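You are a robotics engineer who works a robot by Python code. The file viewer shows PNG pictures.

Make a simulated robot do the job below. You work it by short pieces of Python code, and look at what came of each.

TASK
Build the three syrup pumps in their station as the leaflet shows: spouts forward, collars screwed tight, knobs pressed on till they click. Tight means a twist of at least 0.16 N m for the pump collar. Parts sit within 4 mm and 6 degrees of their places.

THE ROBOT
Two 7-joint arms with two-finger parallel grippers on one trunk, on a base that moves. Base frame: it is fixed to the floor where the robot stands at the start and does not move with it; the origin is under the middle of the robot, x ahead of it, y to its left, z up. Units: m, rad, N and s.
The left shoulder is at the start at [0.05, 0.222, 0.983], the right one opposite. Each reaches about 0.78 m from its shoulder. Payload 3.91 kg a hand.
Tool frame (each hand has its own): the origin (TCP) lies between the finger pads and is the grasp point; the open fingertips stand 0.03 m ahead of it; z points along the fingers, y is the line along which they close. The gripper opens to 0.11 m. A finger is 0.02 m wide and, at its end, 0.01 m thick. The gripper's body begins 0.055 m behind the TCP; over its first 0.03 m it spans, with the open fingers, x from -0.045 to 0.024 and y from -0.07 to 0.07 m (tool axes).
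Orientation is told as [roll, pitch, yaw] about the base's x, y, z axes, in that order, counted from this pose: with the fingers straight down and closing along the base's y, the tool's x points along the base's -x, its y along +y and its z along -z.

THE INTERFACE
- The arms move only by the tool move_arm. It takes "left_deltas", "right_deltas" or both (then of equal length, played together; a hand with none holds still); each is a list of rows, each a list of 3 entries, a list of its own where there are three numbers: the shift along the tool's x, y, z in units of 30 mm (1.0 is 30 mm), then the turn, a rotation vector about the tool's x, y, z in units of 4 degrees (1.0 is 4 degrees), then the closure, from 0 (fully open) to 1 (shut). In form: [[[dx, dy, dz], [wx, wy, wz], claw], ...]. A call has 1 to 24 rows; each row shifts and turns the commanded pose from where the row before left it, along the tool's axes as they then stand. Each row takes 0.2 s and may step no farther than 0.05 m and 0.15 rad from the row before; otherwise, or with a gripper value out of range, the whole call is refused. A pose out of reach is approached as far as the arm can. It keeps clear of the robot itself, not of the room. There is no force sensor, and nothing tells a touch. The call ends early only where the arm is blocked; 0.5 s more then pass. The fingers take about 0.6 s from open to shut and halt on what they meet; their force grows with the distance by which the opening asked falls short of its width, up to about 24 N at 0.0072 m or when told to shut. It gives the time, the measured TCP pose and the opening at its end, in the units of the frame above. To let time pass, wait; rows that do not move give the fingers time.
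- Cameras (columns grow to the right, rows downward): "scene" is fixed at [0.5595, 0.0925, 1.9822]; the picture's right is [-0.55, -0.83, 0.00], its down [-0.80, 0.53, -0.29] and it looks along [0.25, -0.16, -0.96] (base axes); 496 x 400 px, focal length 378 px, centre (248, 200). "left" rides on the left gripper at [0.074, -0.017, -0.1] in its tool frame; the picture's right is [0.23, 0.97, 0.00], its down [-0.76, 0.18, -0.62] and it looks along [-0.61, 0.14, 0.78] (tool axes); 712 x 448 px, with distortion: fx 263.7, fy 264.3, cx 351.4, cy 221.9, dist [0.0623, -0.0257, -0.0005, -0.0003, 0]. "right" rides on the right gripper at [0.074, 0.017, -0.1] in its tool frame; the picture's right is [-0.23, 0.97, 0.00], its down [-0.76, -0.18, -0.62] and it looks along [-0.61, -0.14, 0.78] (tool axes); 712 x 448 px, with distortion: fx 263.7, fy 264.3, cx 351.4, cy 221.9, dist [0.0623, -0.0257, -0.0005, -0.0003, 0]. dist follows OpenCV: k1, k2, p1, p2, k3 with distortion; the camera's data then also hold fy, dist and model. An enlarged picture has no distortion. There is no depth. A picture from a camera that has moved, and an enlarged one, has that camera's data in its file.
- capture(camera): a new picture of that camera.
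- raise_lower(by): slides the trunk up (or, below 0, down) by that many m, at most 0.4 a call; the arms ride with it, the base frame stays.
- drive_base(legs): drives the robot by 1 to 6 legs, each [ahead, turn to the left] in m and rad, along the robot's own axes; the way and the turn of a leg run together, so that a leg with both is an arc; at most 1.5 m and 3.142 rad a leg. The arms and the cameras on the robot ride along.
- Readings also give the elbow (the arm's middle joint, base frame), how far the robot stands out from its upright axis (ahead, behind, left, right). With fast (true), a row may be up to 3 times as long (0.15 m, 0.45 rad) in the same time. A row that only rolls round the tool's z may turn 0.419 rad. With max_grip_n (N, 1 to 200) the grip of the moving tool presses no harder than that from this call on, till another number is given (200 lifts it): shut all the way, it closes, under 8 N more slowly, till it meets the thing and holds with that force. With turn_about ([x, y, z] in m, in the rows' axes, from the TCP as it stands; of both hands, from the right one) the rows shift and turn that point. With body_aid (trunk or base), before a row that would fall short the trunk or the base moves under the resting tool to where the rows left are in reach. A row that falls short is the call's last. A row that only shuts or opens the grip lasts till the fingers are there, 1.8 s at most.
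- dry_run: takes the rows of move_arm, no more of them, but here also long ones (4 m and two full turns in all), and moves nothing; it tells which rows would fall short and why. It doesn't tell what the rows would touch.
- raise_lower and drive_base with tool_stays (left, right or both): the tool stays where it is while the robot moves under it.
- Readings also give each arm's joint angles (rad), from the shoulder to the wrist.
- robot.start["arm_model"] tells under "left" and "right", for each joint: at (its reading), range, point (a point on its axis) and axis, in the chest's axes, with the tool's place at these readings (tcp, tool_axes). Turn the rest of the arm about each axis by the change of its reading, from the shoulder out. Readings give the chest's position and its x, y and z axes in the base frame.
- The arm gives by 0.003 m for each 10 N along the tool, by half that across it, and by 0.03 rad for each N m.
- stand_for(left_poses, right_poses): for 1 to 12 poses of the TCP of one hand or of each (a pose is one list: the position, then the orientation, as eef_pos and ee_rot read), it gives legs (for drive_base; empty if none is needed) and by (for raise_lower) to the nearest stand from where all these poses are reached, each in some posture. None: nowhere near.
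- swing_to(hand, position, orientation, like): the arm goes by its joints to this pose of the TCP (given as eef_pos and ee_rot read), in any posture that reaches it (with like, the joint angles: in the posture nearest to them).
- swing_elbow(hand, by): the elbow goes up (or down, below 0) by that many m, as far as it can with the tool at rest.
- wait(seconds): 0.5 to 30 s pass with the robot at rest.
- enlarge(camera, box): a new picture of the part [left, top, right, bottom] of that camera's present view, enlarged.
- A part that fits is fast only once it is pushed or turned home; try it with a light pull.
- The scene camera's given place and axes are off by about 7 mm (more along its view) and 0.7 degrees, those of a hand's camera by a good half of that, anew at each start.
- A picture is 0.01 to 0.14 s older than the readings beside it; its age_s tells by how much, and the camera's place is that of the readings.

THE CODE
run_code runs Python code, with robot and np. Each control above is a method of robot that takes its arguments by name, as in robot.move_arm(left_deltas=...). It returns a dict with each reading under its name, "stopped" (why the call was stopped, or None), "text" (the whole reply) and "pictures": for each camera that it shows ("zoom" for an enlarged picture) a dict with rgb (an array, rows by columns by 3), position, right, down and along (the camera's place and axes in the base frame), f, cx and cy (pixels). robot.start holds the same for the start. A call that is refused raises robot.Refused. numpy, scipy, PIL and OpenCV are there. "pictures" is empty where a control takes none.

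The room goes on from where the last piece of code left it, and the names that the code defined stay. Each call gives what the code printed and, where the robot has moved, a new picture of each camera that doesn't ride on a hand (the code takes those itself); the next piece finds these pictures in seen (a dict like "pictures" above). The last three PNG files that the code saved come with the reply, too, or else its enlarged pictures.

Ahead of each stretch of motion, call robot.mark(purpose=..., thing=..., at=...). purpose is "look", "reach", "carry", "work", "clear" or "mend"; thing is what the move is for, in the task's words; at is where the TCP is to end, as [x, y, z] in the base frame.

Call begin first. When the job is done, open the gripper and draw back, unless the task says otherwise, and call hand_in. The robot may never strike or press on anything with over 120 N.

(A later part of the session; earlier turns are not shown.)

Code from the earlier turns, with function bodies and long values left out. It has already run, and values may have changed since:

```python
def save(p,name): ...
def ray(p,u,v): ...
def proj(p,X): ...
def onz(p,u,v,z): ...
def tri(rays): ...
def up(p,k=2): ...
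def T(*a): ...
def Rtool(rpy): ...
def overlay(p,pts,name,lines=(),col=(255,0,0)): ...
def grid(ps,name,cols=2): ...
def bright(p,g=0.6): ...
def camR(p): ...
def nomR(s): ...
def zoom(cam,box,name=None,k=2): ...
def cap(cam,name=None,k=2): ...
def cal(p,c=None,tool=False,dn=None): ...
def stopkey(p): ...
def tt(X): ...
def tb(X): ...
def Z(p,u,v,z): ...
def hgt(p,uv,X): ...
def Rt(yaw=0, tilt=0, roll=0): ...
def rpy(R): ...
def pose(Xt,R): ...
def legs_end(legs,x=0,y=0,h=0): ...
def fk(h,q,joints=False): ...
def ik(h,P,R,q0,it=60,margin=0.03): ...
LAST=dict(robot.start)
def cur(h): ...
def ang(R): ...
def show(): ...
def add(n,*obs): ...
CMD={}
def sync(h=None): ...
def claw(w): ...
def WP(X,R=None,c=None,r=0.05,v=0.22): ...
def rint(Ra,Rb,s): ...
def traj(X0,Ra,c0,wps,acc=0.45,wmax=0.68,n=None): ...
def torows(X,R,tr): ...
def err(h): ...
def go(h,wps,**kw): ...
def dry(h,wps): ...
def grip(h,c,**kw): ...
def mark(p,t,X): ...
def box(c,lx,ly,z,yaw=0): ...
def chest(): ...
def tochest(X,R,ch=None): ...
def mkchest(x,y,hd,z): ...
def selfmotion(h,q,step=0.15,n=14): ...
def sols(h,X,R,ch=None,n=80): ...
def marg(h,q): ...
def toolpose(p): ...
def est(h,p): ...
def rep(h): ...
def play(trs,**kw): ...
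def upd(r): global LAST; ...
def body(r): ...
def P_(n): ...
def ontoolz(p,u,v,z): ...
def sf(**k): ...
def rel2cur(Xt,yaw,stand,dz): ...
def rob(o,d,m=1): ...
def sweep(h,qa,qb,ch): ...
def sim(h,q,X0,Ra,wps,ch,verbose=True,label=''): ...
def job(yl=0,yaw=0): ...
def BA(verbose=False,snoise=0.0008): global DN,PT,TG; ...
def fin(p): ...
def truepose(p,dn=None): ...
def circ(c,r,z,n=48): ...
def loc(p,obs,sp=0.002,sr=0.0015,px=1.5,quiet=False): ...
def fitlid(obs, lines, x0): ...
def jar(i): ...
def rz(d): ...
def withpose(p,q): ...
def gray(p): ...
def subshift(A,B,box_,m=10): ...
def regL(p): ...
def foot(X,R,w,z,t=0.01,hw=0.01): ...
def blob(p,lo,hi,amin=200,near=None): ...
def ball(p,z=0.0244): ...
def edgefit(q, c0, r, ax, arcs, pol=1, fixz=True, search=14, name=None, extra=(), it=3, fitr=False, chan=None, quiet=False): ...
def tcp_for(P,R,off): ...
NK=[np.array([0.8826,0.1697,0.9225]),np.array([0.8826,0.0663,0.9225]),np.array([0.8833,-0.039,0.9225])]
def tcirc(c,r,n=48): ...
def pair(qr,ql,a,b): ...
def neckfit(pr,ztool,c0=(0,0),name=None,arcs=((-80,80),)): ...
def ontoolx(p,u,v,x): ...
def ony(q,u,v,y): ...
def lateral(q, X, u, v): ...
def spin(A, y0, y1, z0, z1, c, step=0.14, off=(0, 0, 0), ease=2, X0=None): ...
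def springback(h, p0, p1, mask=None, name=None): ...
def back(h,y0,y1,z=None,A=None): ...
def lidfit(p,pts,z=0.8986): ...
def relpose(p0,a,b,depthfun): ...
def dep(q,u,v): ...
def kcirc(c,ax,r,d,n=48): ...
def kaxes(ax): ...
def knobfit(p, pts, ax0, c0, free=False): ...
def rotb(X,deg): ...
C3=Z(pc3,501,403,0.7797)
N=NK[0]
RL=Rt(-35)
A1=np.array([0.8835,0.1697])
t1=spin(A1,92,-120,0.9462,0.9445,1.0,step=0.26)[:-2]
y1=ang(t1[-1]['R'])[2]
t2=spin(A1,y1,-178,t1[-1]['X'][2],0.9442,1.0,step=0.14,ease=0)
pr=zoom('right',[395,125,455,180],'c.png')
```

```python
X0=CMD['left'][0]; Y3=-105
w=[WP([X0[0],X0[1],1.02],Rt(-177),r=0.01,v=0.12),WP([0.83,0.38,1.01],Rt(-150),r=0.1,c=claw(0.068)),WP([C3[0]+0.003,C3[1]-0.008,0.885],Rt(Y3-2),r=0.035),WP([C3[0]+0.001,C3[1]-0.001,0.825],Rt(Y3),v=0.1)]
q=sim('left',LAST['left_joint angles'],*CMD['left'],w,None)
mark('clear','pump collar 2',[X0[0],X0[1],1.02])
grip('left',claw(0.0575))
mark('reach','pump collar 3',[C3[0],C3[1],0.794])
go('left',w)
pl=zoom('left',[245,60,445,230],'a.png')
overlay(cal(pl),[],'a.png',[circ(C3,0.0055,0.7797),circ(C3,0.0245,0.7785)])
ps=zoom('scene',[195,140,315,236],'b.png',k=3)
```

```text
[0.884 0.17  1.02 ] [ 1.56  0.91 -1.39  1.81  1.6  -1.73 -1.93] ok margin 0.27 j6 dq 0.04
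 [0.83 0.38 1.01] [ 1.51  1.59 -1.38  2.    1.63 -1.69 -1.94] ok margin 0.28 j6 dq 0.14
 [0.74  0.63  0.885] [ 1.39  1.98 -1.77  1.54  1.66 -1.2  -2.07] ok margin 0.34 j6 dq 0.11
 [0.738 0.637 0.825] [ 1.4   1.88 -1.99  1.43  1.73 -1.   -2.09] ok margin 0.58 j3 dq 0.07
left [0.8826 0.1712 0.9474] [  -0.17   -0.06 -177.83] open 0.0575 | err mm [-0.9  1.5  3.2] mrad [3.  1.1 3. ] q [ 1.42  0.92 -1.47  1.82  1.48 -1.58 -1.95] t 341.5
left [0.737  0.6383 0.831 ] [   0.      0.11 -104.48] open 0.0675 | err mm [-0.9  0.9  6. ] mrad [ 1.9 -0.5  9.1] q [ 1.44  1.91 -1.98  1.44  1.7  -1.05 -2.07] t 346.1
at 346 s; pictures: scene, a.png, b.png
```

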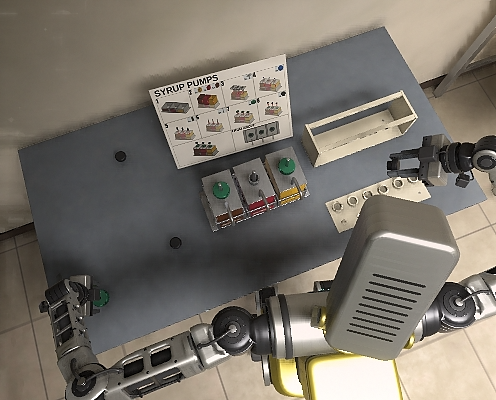

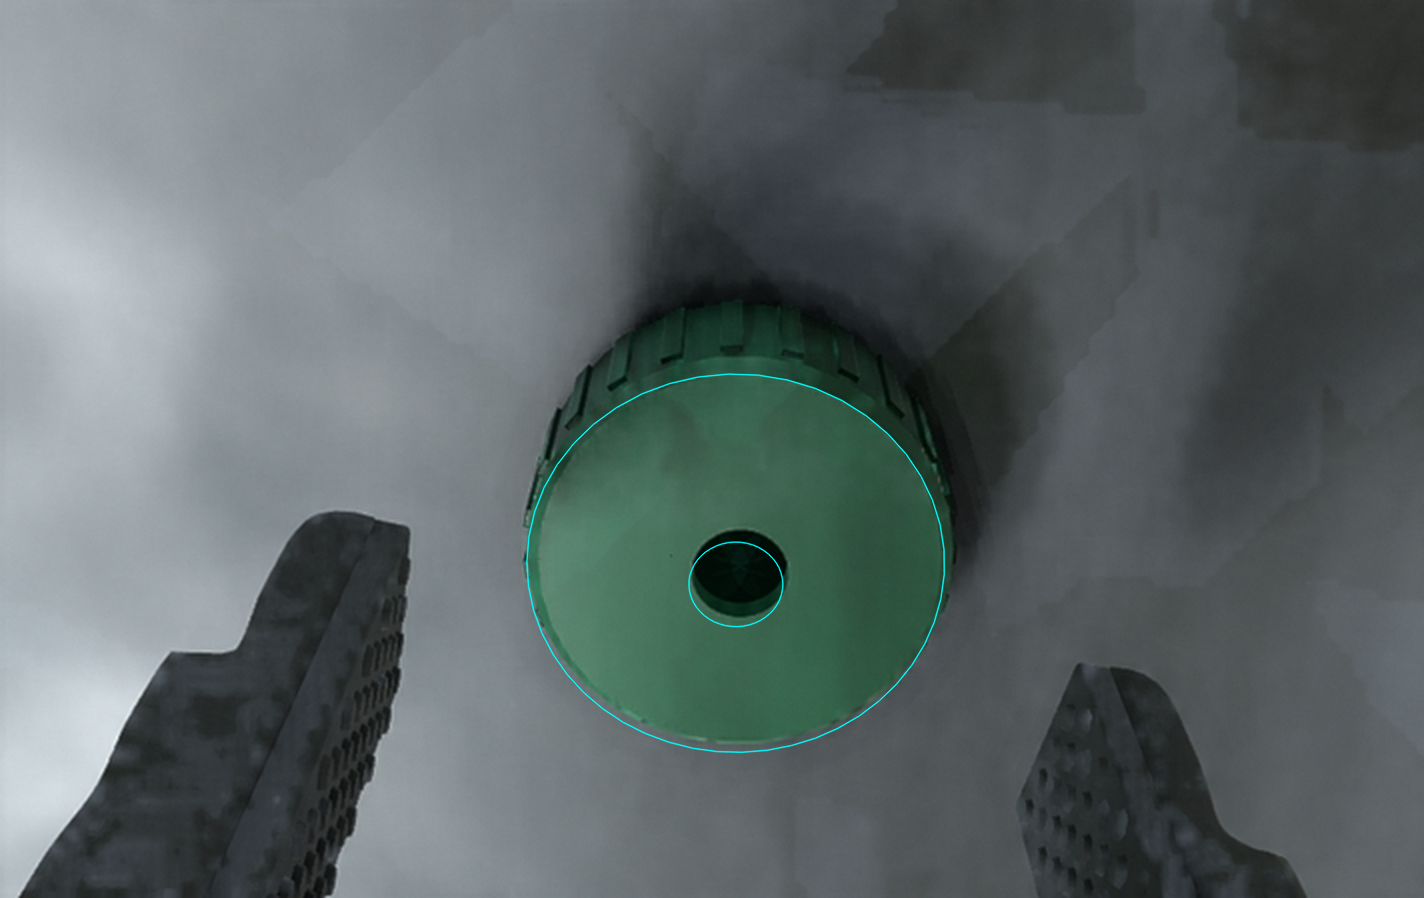

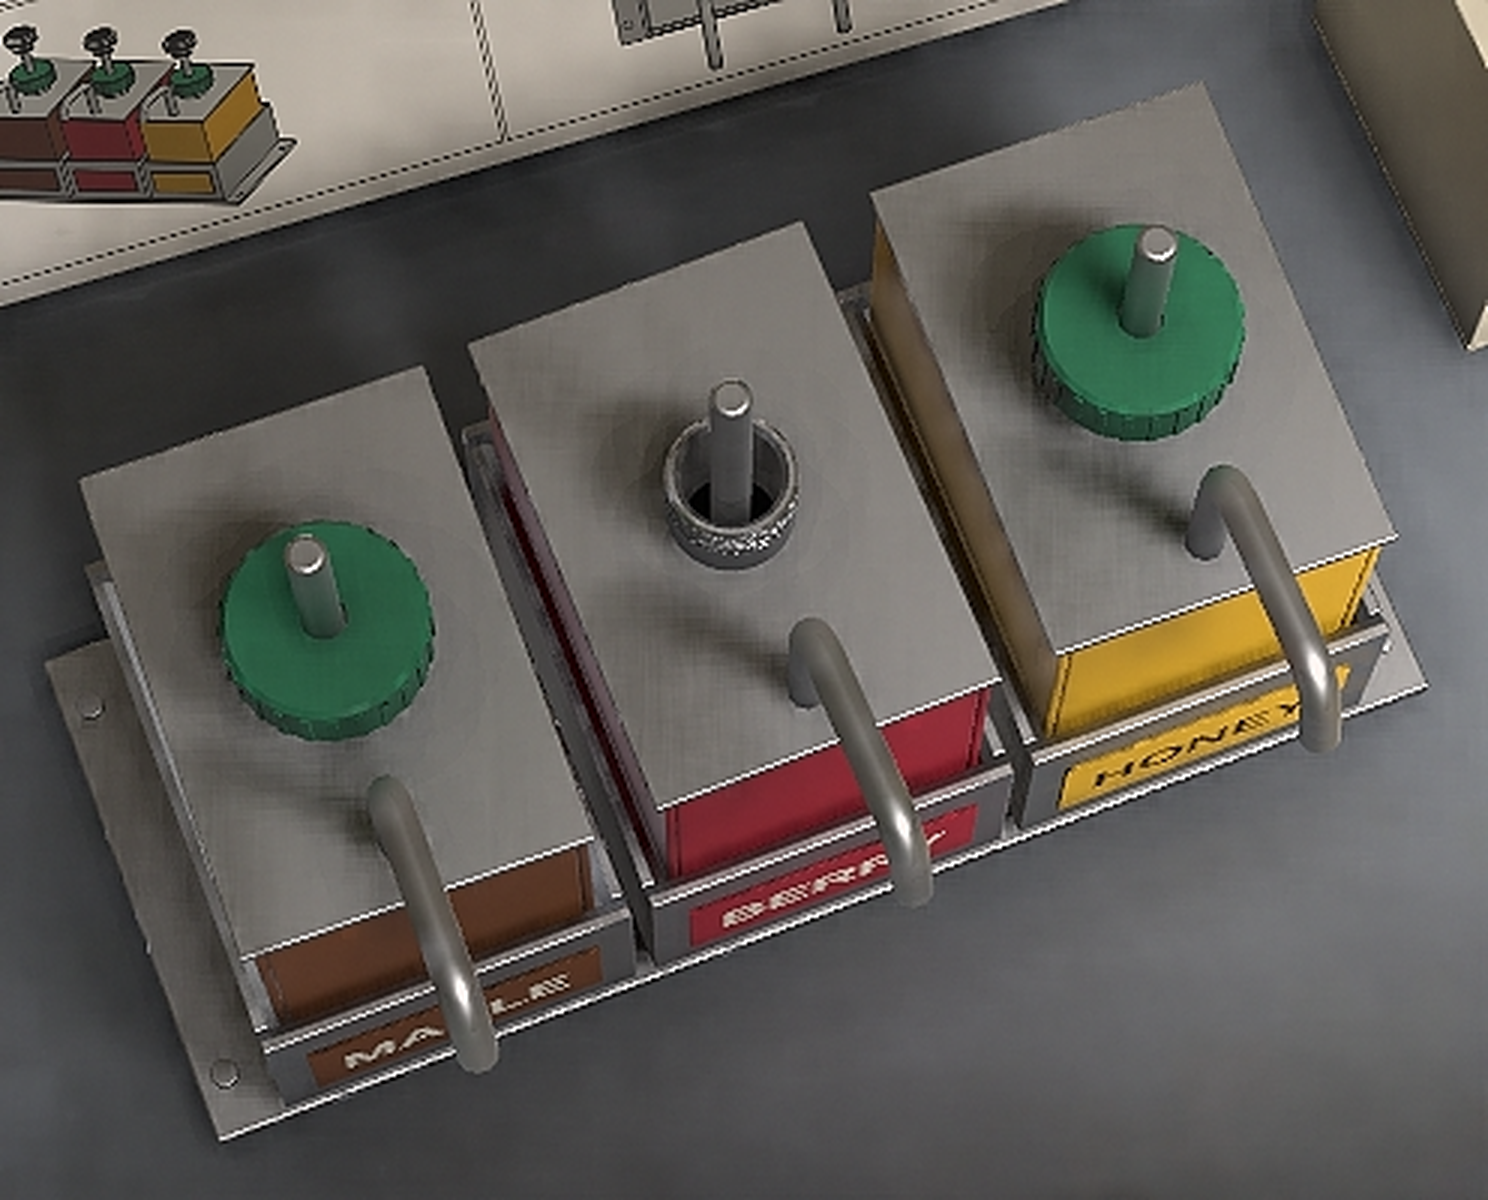

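```python
print(lidfit(ps,dict(FL=(243,957),FR=(593,837),BL=(81,480),BR=(424,365))))
print(ontoolz(pl,740,573,0.0505),Z(pl,740,573,0.7797),toolpose(pl)[0])
go('left',[WP([C3[0]+0.0012,C3[1]-0.0003,0.7925],Rt(Y3),v=0.08)])
grip('left',1.0,max_grip_n=12)
pl=zoom('left',[290,130,400,225],'a.png')
N=NK[1]; X0=CMD['left'][0]
w=[WP([X0[0],X0[1],0.86],Rt(Y3+2),r=0.04,v=0.15),WP([0.80,0.40,1.02],Rt(-75),r=0.08),WP([0.875,0.17,1.04],Rt(-45),r=0.06),WP([N[0]+0.0005,N[1]+0.0003,1.036],RL,r=0.012),WP([N[0]+0.0008,N[1]-0.0005,1.018],RL,v=0.05)]
q=sim('left',LAST['left_joint angles'],*CMD['left'],w,None); dry('left',w)
```

```text
(array([0.8821, 0.1709]), np.float64(-1.65), np.float64(0.8))
[0.0016 0.0001 0.0505] [0.7375 0.6399 0.7797] [0.737  0.6388 0.8311]
left [0.7358 0.6389 0.7976] [   0.06    0.06 -104.65] open 0.0675 | err mm [-2.3  0.8  5.1] mrad [ 0.7 -1.2  6.1] q [ 1.44  1.84 -2.11  1.38  1.76 -0.92 -2.1 ] t 347.1
left [0.7356 0.639  0.7977] [   0.06    0.17 -104.65] open 0.0481 | err mm [-2.4  0.9  5.2] mrad [ 2.6 -1.7  6. ] q [ 1.44  1.84 -2.11  1.38  1.76 -0.92 -2.1 ] t 348.2
 [0.738 0.638 0.86 ] [ 1.43  1.95 -1.87  1.48  1.67 -1.15 -2.04] ok margin 0.49 j3 dq 0.09
 [0.8  0.4  1.02] [ 1.5   1.71 -1.32  2.08  1.67 -1.72 -0.68] ok margin 0.29 j6 dq 0.19
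 [0.875 0.17  1.04 ] [ 1.57  0.91 -1.33  1.83  1.63 -1.8   0.41] ok margin 0.20 j6 dq 0.21
 [0.883 0.067 1.036] [ 1.58  0.58 -1.37  1.63  1.59 -1.78  0.7 ] ok margin 0.21 j6 dq 0.11
 [0.883 0.066 1.018] [ 1.55  0.59 -1.38  1.64  1.57 -1.75  0.7 ] ok margin 0.24 j6 dq 0.02
19 rows: every row is in reach
at 348 s; pictures: scene, a.png
```

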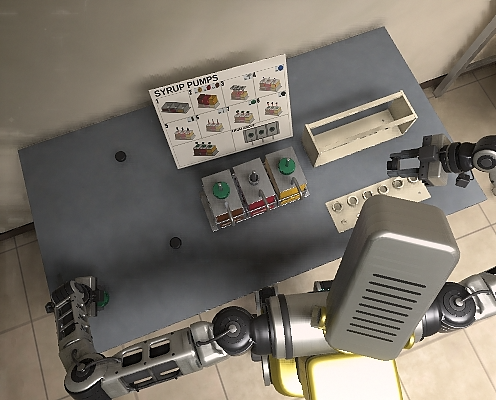

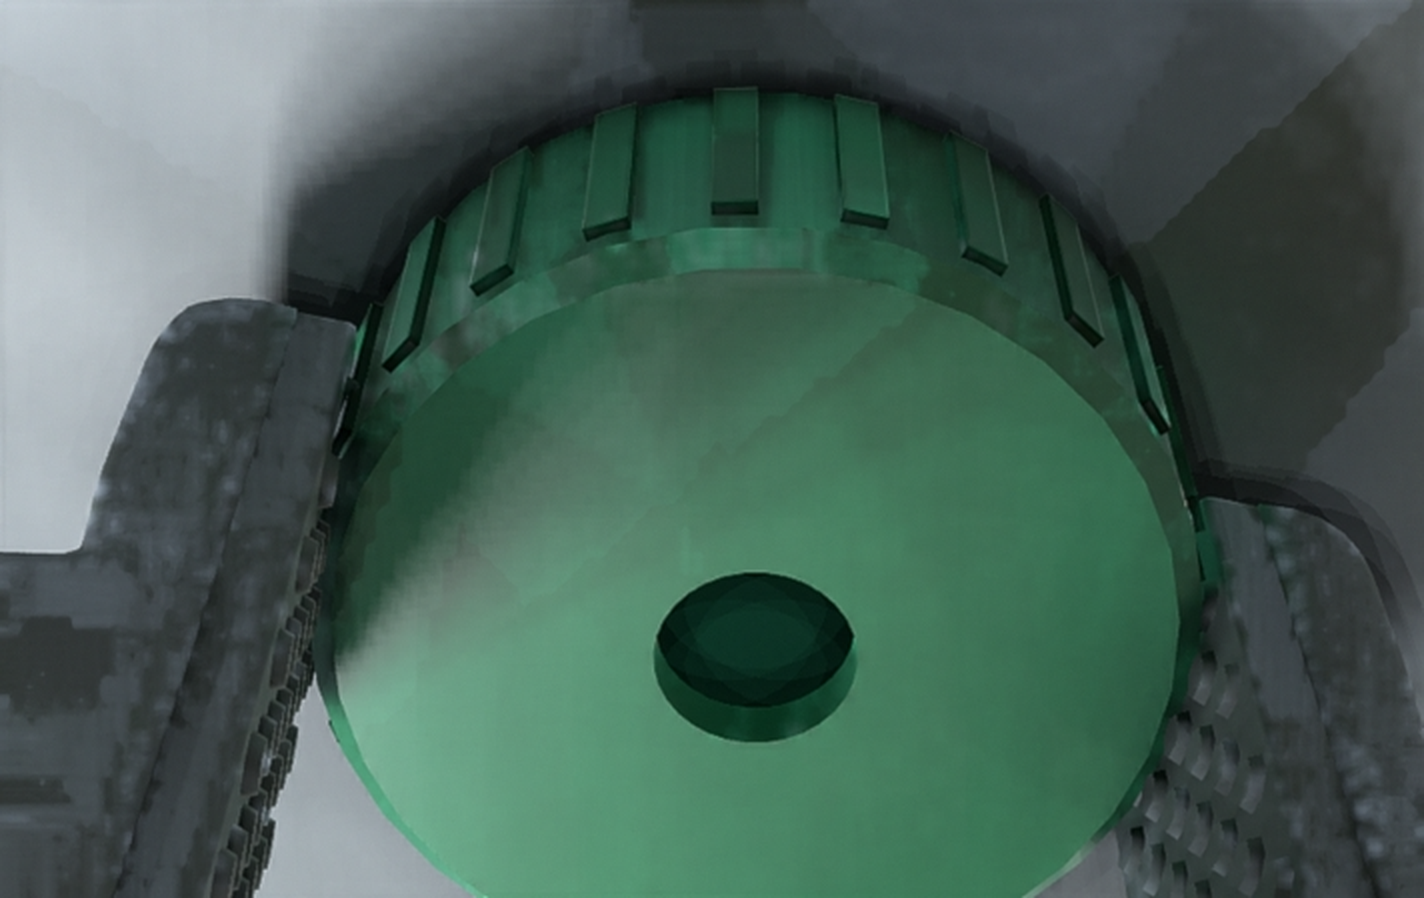

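```python
OC=ontoolz(pl,756,657,0.0168); print(OC)
CMD['left']=(CMD['left'][0]+np.array([-0.0008,0.0008,0.0035]),CMD['left'][1])
X0=CMD['left'][0]; off=np.array([OC[0],OC[1],0])
T2=tcp_for([N[0],N[1]+0.0003,1.018],RL,off)
w=[WP([X0[0],X0[1],0.865],Rt(Y3+2),r=0.04,v=0.15),WP([0.80,0.40,1.02],Rt(-75),r=0.08),WP([0.875,0.17,1.04],Rt(-45),r=0.06),WP(T2+[0,0.001,0.018],RL,r=0.012),WP(T2,RL,v=0.05)]
mark('carry','pump collar 3',[T2[0],T2[1],0.953])
go('left',w)
pl=zoom('left',[290,100,400,195],'a.png')
overlay(cal(pl),[],'a.png',[circ(N,0.016,0.9225),circ(N,0.0125,0.9225),circ(N,0.016,0.8986)])
pr=zoom('right',[370,115,430,175],'b.png')
overlay(cal(pr),[],'b.png',[circ(N,0.016,0.9225),circ(N,0.005,0.9745),circ(N,0.025,0.982),circ(N,0.0245,1.0)])
```

```text
[ 0.0016 -0.0003  0.0168]
left [0.8867 0.0652 1.0157] [  0.23   0.11 -35.04] open 0.0481 | err mm [ 2.7 -0.7 -2.3] mrad [ 4.4 -0.7 -0.7] q [ 1.57  0.58 -1.42  1.63  1.58 -1.72  0.7 ] t 352.4
at 352 s; pictures: scene, a.png, b.png
```

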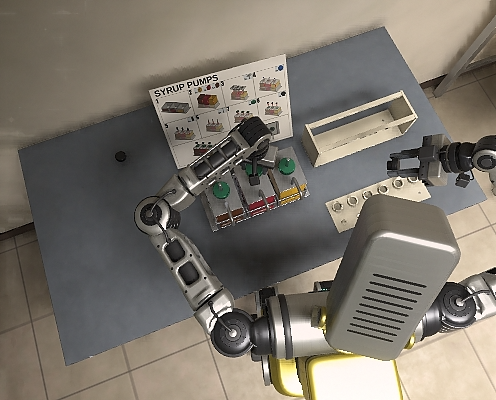

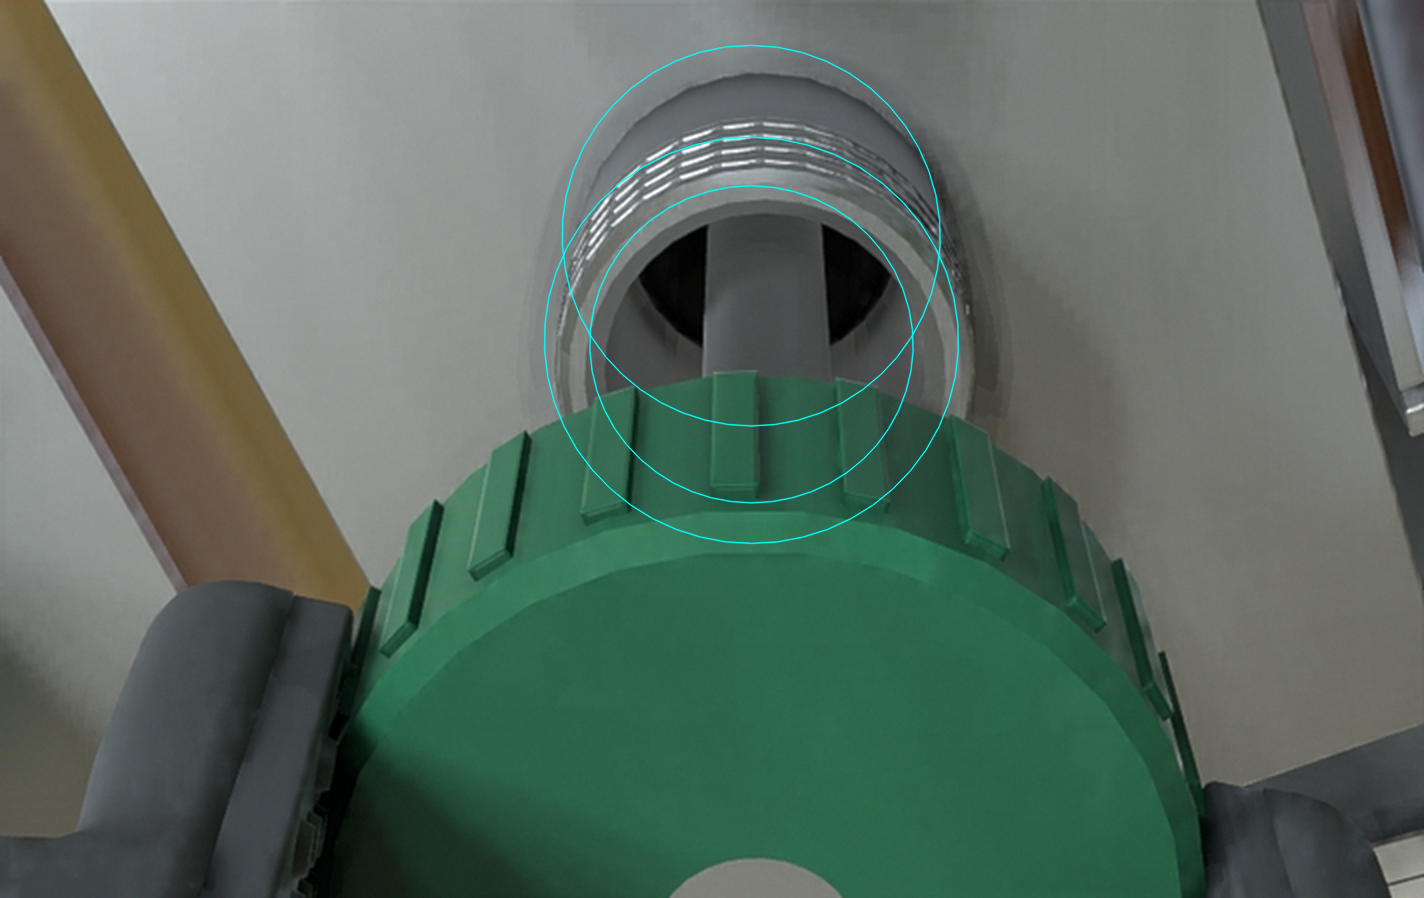

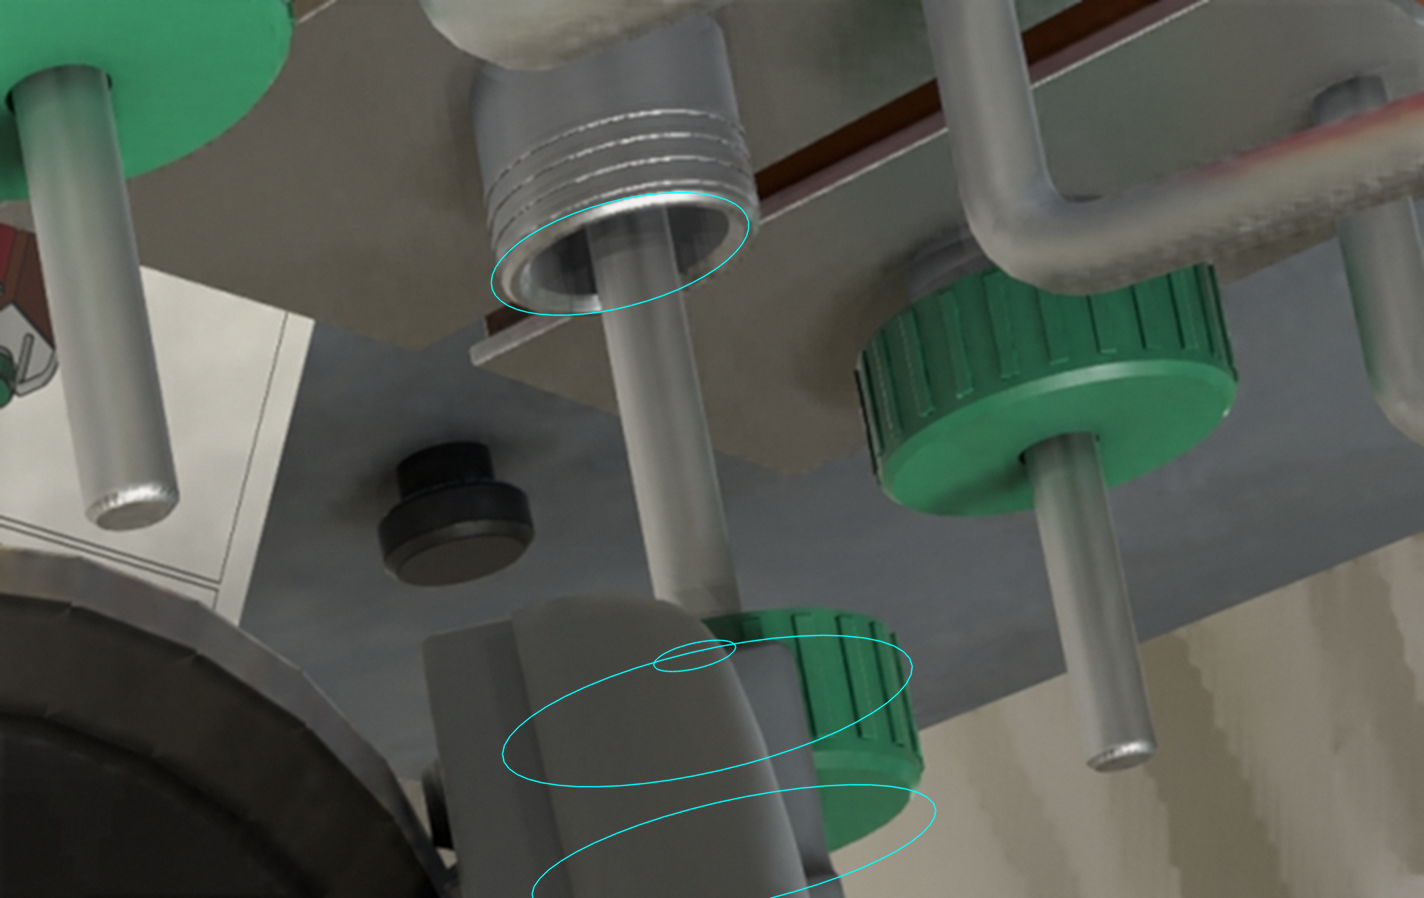

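```python
nk=ontoolz(pl,765,372,0.0925); print(nk,OC)
d=tt(RL@np.array([nk[0]-OC[0],nk[1]-OC[1],0])); print('shift',d)
CMD['left']=(CMD['left'][0]+np.array([0.0008,-0.0008,-0.0025]),CMD['left'][1])
X=CMD['left'][0]+0.85*np.array([d[0],d[1],0]); print(X)
go('left',[WP([X[0],X[1],1.008],RL,v=0.03,r=0.002),WP([X[0],X[1],0.9985],RL,v=0.03)])
pl=zoom('left',[290,130,400,225],'a.png')
overlay(cal(pl,tool=True),[],'a.png',[tcirc([OC[0],OC[1],0.0235],0.004),tcirc(OC,0.0055)])
pr=zoom('right',[370,115,430,175],'b.png')
overlay(cal(pr),[],'b.png',[circ(N,0.016,0.9225),circ(N,0.005,0.955),circ(N,0.025,0.962),circ(N,0.0245,0.980)])
```

```text
[ 0.0039 -0.0002  0.0925] [ 0.0016 -0.0003  0.0168]
shift [-0.0018  0.0014  0.    ]
[0.8833 0.0663 1.0155]
left [0.8838 0.0662 1.0003] [  0.11   0.23 -35.04] open 0.0481 | err mm [ 0.5 -0.1  1.8] mrad [ 3.9  2.1 -0.7] q [ 1.54  0.59 -1.44  1.64  1.56 -1.7   0.7 ] t 353.5
at 354 s; pictures: scene, a.png, b.png
```

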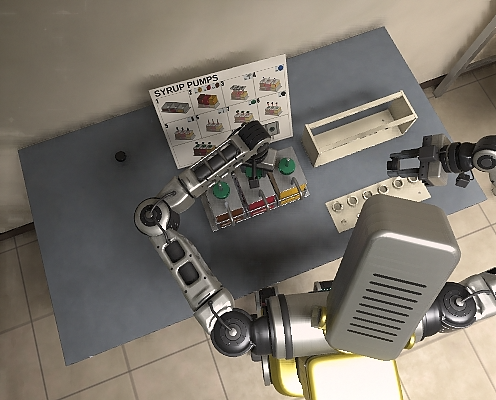

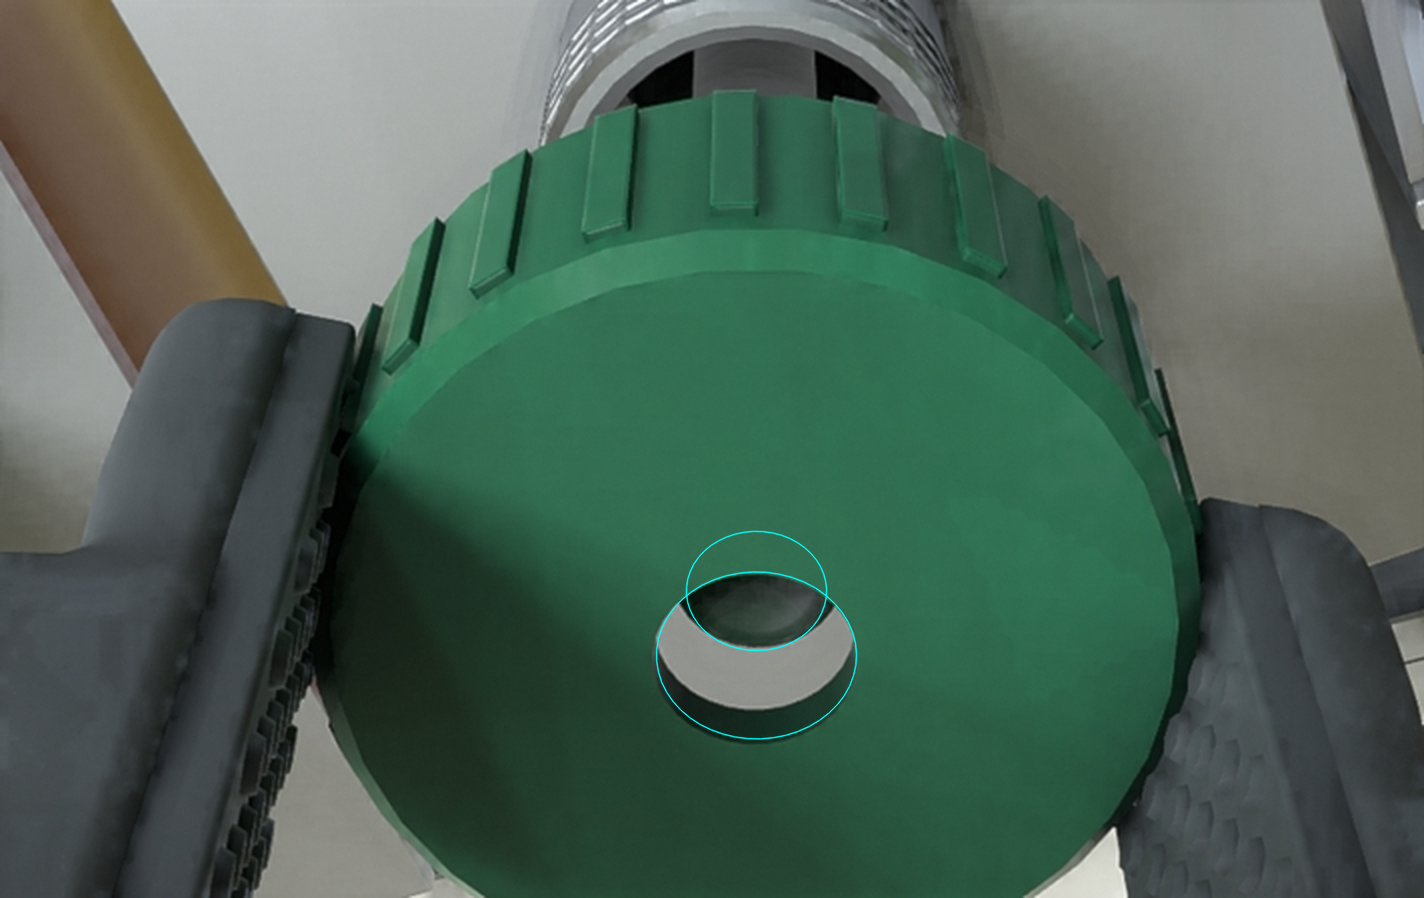

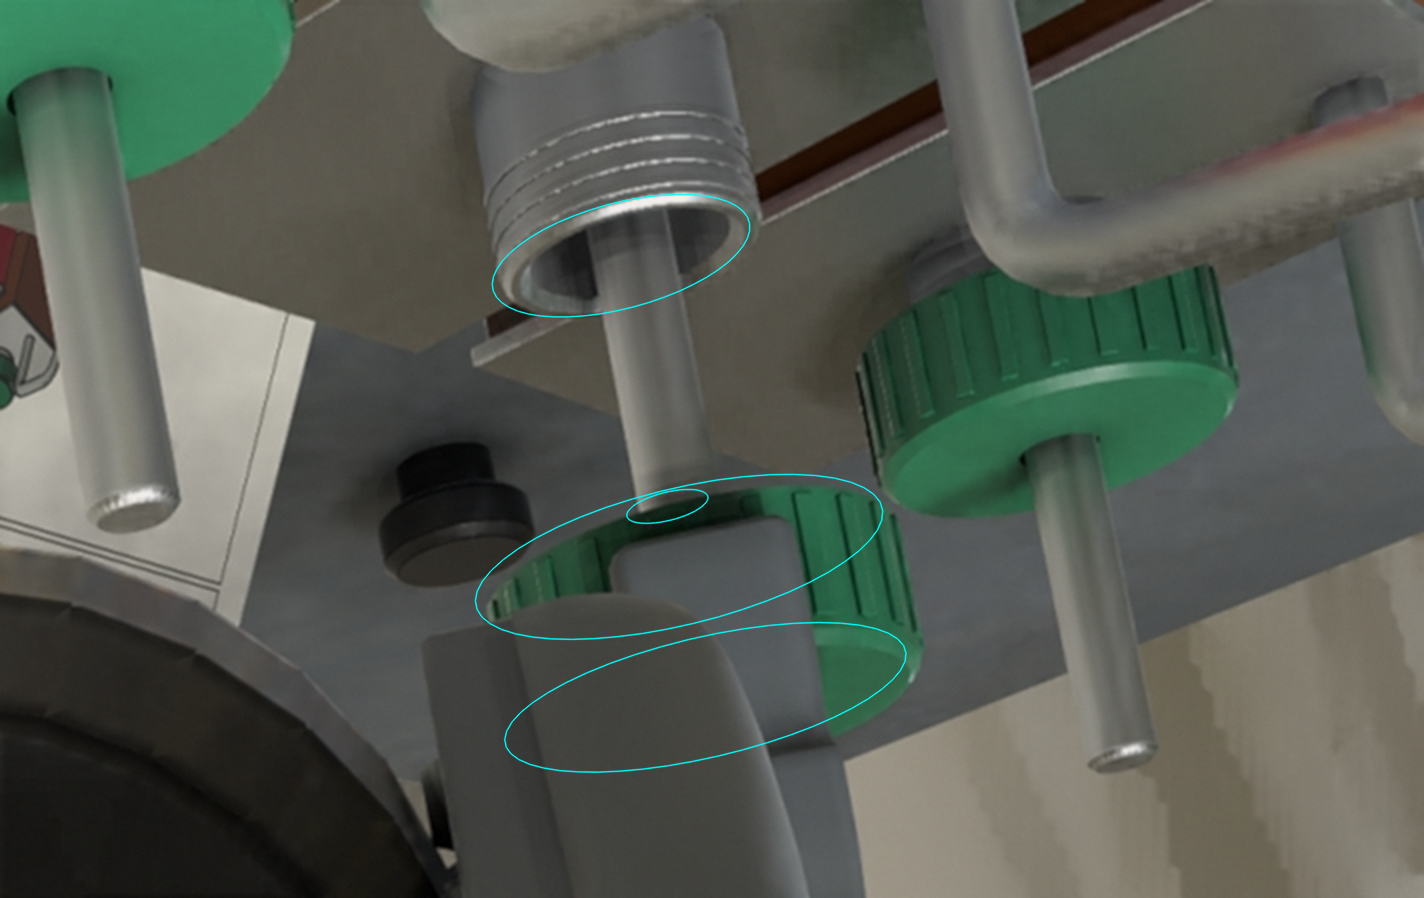

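```python
X=CMD['left'][0]+np.array([0.0002,-0.0001,0])
go('left',[WP([X[0],X[1],0.988],RL,v=0.02,r=0.002),WP([X[0],X[1],0.962],RL,v=0.045,r=0.002),WP([X[0],X[1],0.9515],RL,v=0.02)])
pl=zoom('left',[290,130,400,225],'a.png')
pr=zoom('right',[370,115,430,175],'b.png')
overlay(cal(pr),[],'b.png',[circ(N,0.005,0.9745),circ(N,0.025,0.9197),circ(N,0.0245,0.9377)])
```

```text
left [0.8836 0.0652 0.956 ] [  0.17   0.06 -35.15] open 0.0481 | err mm [ 0.1 -1.   4.5] mrad [ 3.  -0.9 -2.7] q [ 1.48  0.6  -1.49  1.65  1.5  -1.61  0.7 ] t 355.6
at 356 s; pictures: scene, a.png, b.png
```

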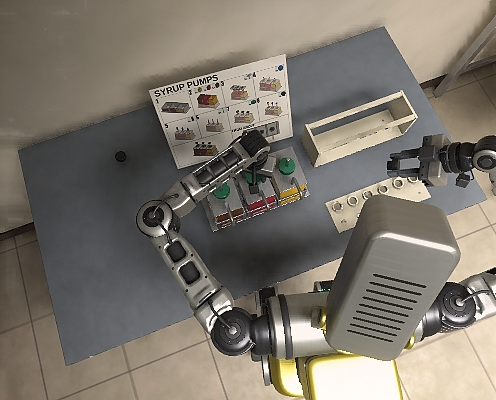

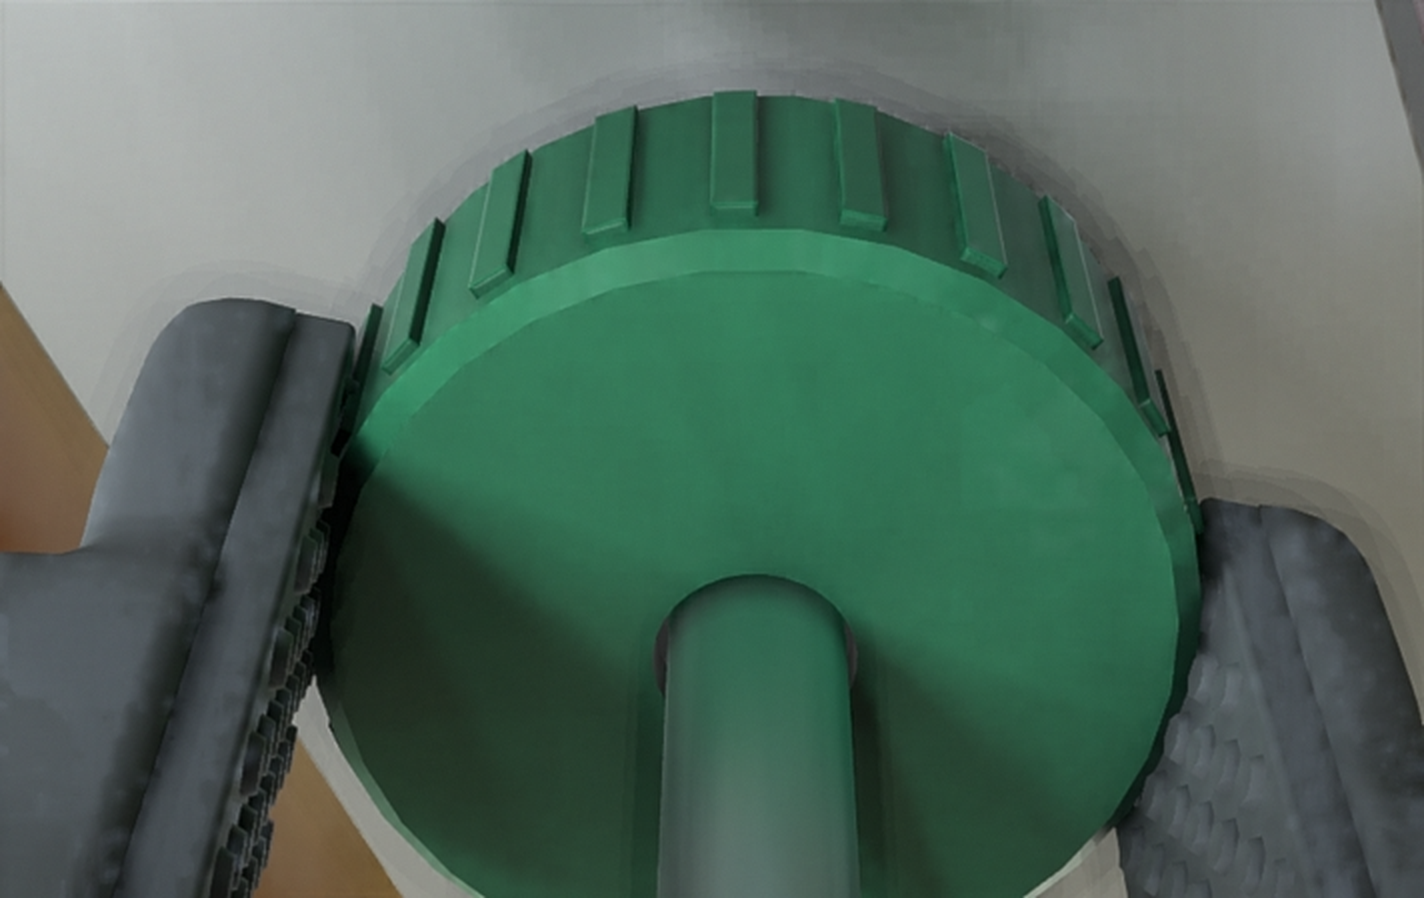

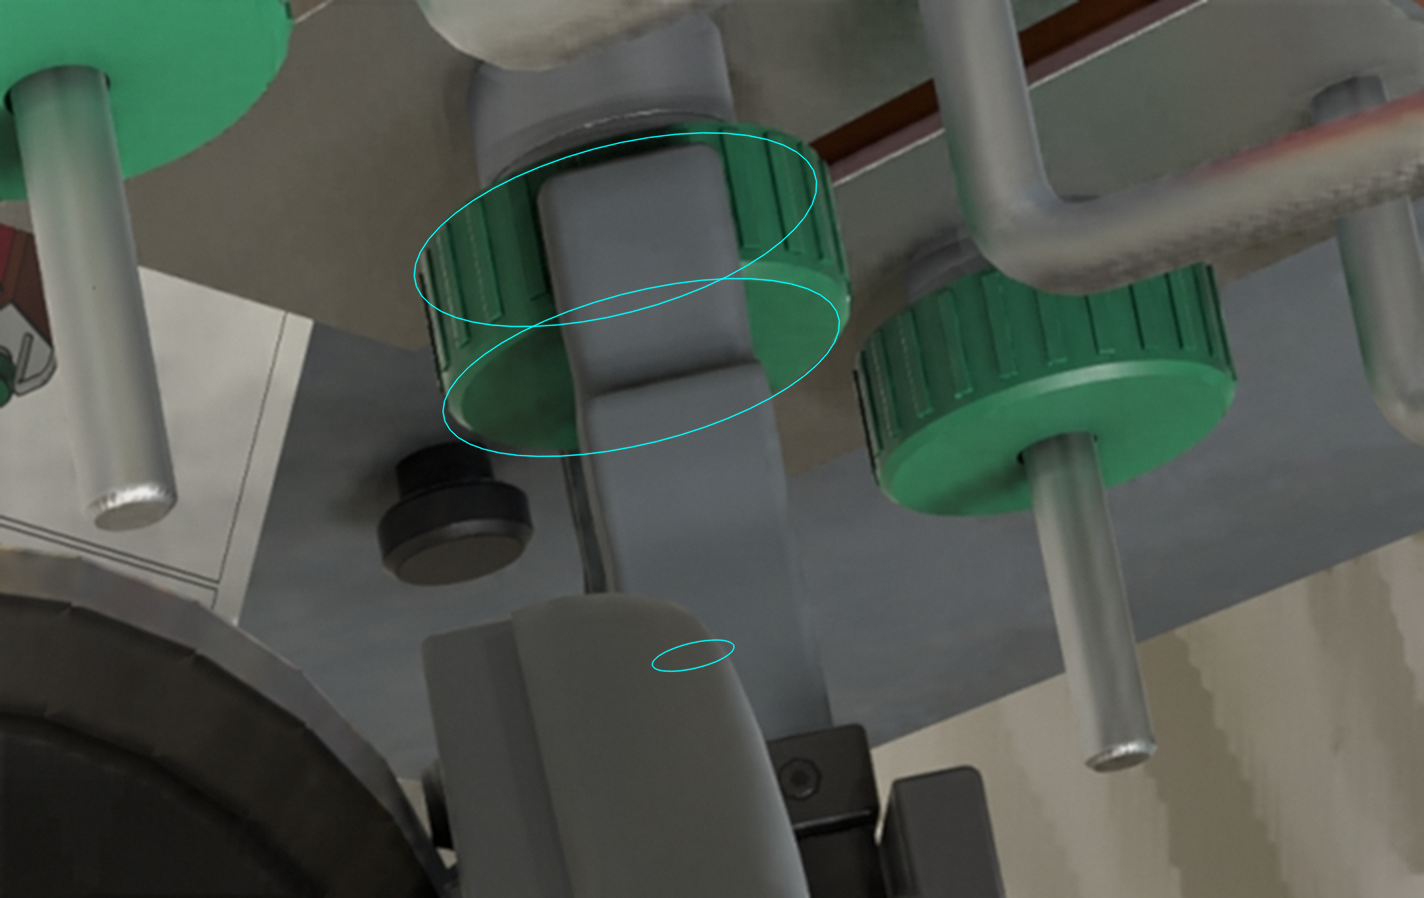

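```python
off=np.array([OC[0],OC[1],0]); A2=(CMD['left'][0]+tt(RL@off))[:2]; print(A2)
mark('work','pump collar 3',[A2[0],A2[1],0.945])
play({'left':spin(A2,-35,-238,0.9515,0.9502,1.0,step=0.2,off=off)})
pl=zoom('left',[290,130,400,225],'a.png')
pr=zoom('right',[370,115,430,175],'b.png')
overlay(cal(pr),[],'b.png',[circ(N,0.005,0.9745),circ(N,0.025,0.9177),circ(N,0.0245,0.9357)])
```

```text
[0.882  0.0669]
left [0.8804 0.0674 0.9538] [  0.06   0.46 122.01] open 0.0481 | err mm [-0.5 -0.7  3.6] mrad [-7.3 -3.4  0.1] q [ 1.5   0.61 -1.54  1.67  1.51 -1.56 -2.84] t 360.0
at 360 s; pictures: scene, a.png, b.png
```

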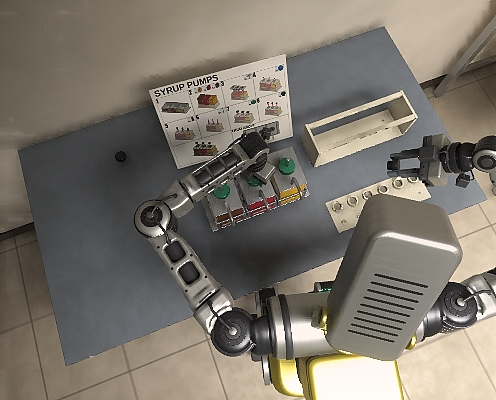

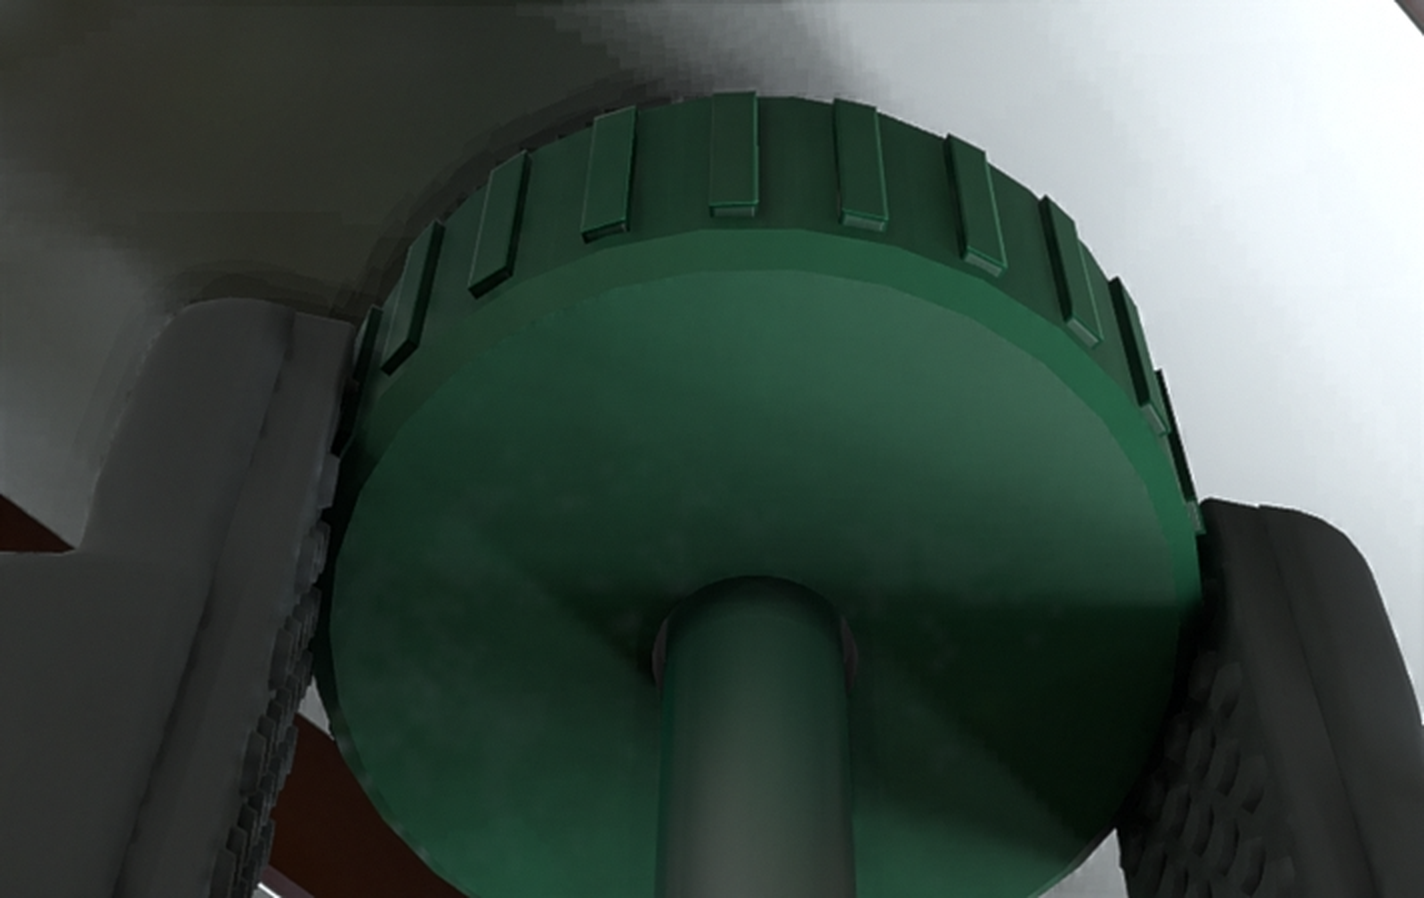

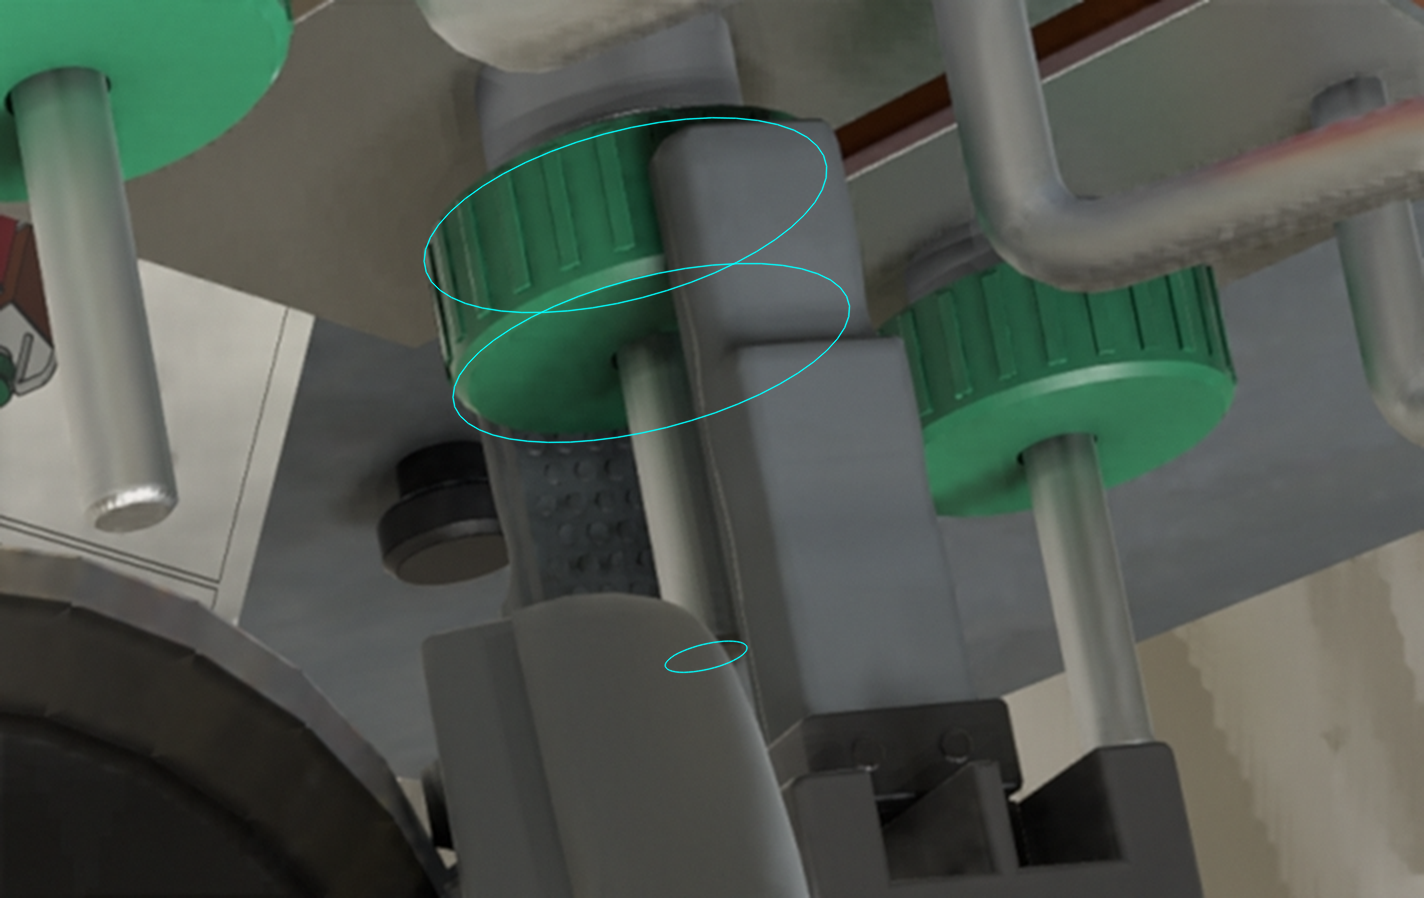

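```python
A2=np.array([0.8824,0.0669])
for z0 in (0.9485,0.9468):
    grip('left',claw(0.0565))
    back('left',-238,84,z0,A2)
    grip('left',1.0,max_grip_n=10)
    pa=zoom('left',[290,130,400,225],'a.png')
    play({'left':spin(A2,84,-238,z0,z0-0.0027,1.0,step=0.26)})
pl=zoom('left',[290,130,400,225],'b.png')
pr=zoom('right',[370,115,430,175],'c.png')
overlay(cal(pr),[],'c.png',[circ(N,0.005,0.9745),circ(N,0.025,0.9123),circ(N,0.0245,0.9303)])
```

```text
left [0.8796 0.0686 0.9493] [  0.    -0.23 121.89] open 0.056 | err mm [-1.4  0.4 -0.9] mrad [ 3.4  2.1 -1.8] q [ 1.5   0.61 -1.55  1.66  1.51 -1.56 -2.84] t 360.7
left [0.8834 0.0675 0.9509] [ 0.17  0.   84.48] open 0.056 | err mm [1.  0.6 2.4] mrad [0.3 3.  8.4] q [ 1.42  0.6  -1.44  1.65  1.45 -1.63  2.78] t 364.2
left [0.8833 0.0676 0.951 ] [ 0.17  0.   84.48] open 0.0491 | err mm [0.9 0.7 2.5] mrad [0.3 3.  8.4] q [ 1.42  0.6  -1.44  1.65  1.45 -1.63  2.78] t 365.0
left [0.8832 0.0673 0.9481] [  0.    -0.17 122.18] open 0.049 | err mm [0.8 0.4 2.3] mrad [2.5 1.6 3.2] q [ 1.5   0.6  -1.55  1.65  1.51 -1.56 -2.84] t 370.2
left [0.883  0.0668 0.9481] [  0.    -0.17 122.07] open 0.0566 | err mm [ 0.6 -0.1  2.3] mrad [2.5 1.6 1.2] q [ 1.5   0.6  -1.55  1.65  1.51 -1.56 -2.84] t 371.1
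left [0.8824 0.0674 0.9502] [ 0.17  0.   84.42] open 0.0566 | err mm [-0.   0.5  3.4] mrad [0.3 3.  7.4] q [ 1.4   0.6  -1.42  1.65  1.44 -1.64  2.78] t 374.8
left [0.8828 0.0674 0.95  ] [ 0.17  0.11 84.08] open 0.0499 | err mm [0.4 0.5 3.2] mrad [-1.7  3.2  1.4] q [ 1.4   0.6  -1.42  1.65  1.44 -1.64  2.77] t 375.5
left [0.8826 0.0672 0.9476] [ -0.06   0.   122.18] open 0.0499 | err mm [0.2 0.3 3.5] mrad [ 0.5 -0.8  3.2] q [ 1.52  0.6  -1.57  1.66  1.52 -1.55 -2.84] t 380.8
at 381 s; pictures: scene, a.png, b.png, c.png
```

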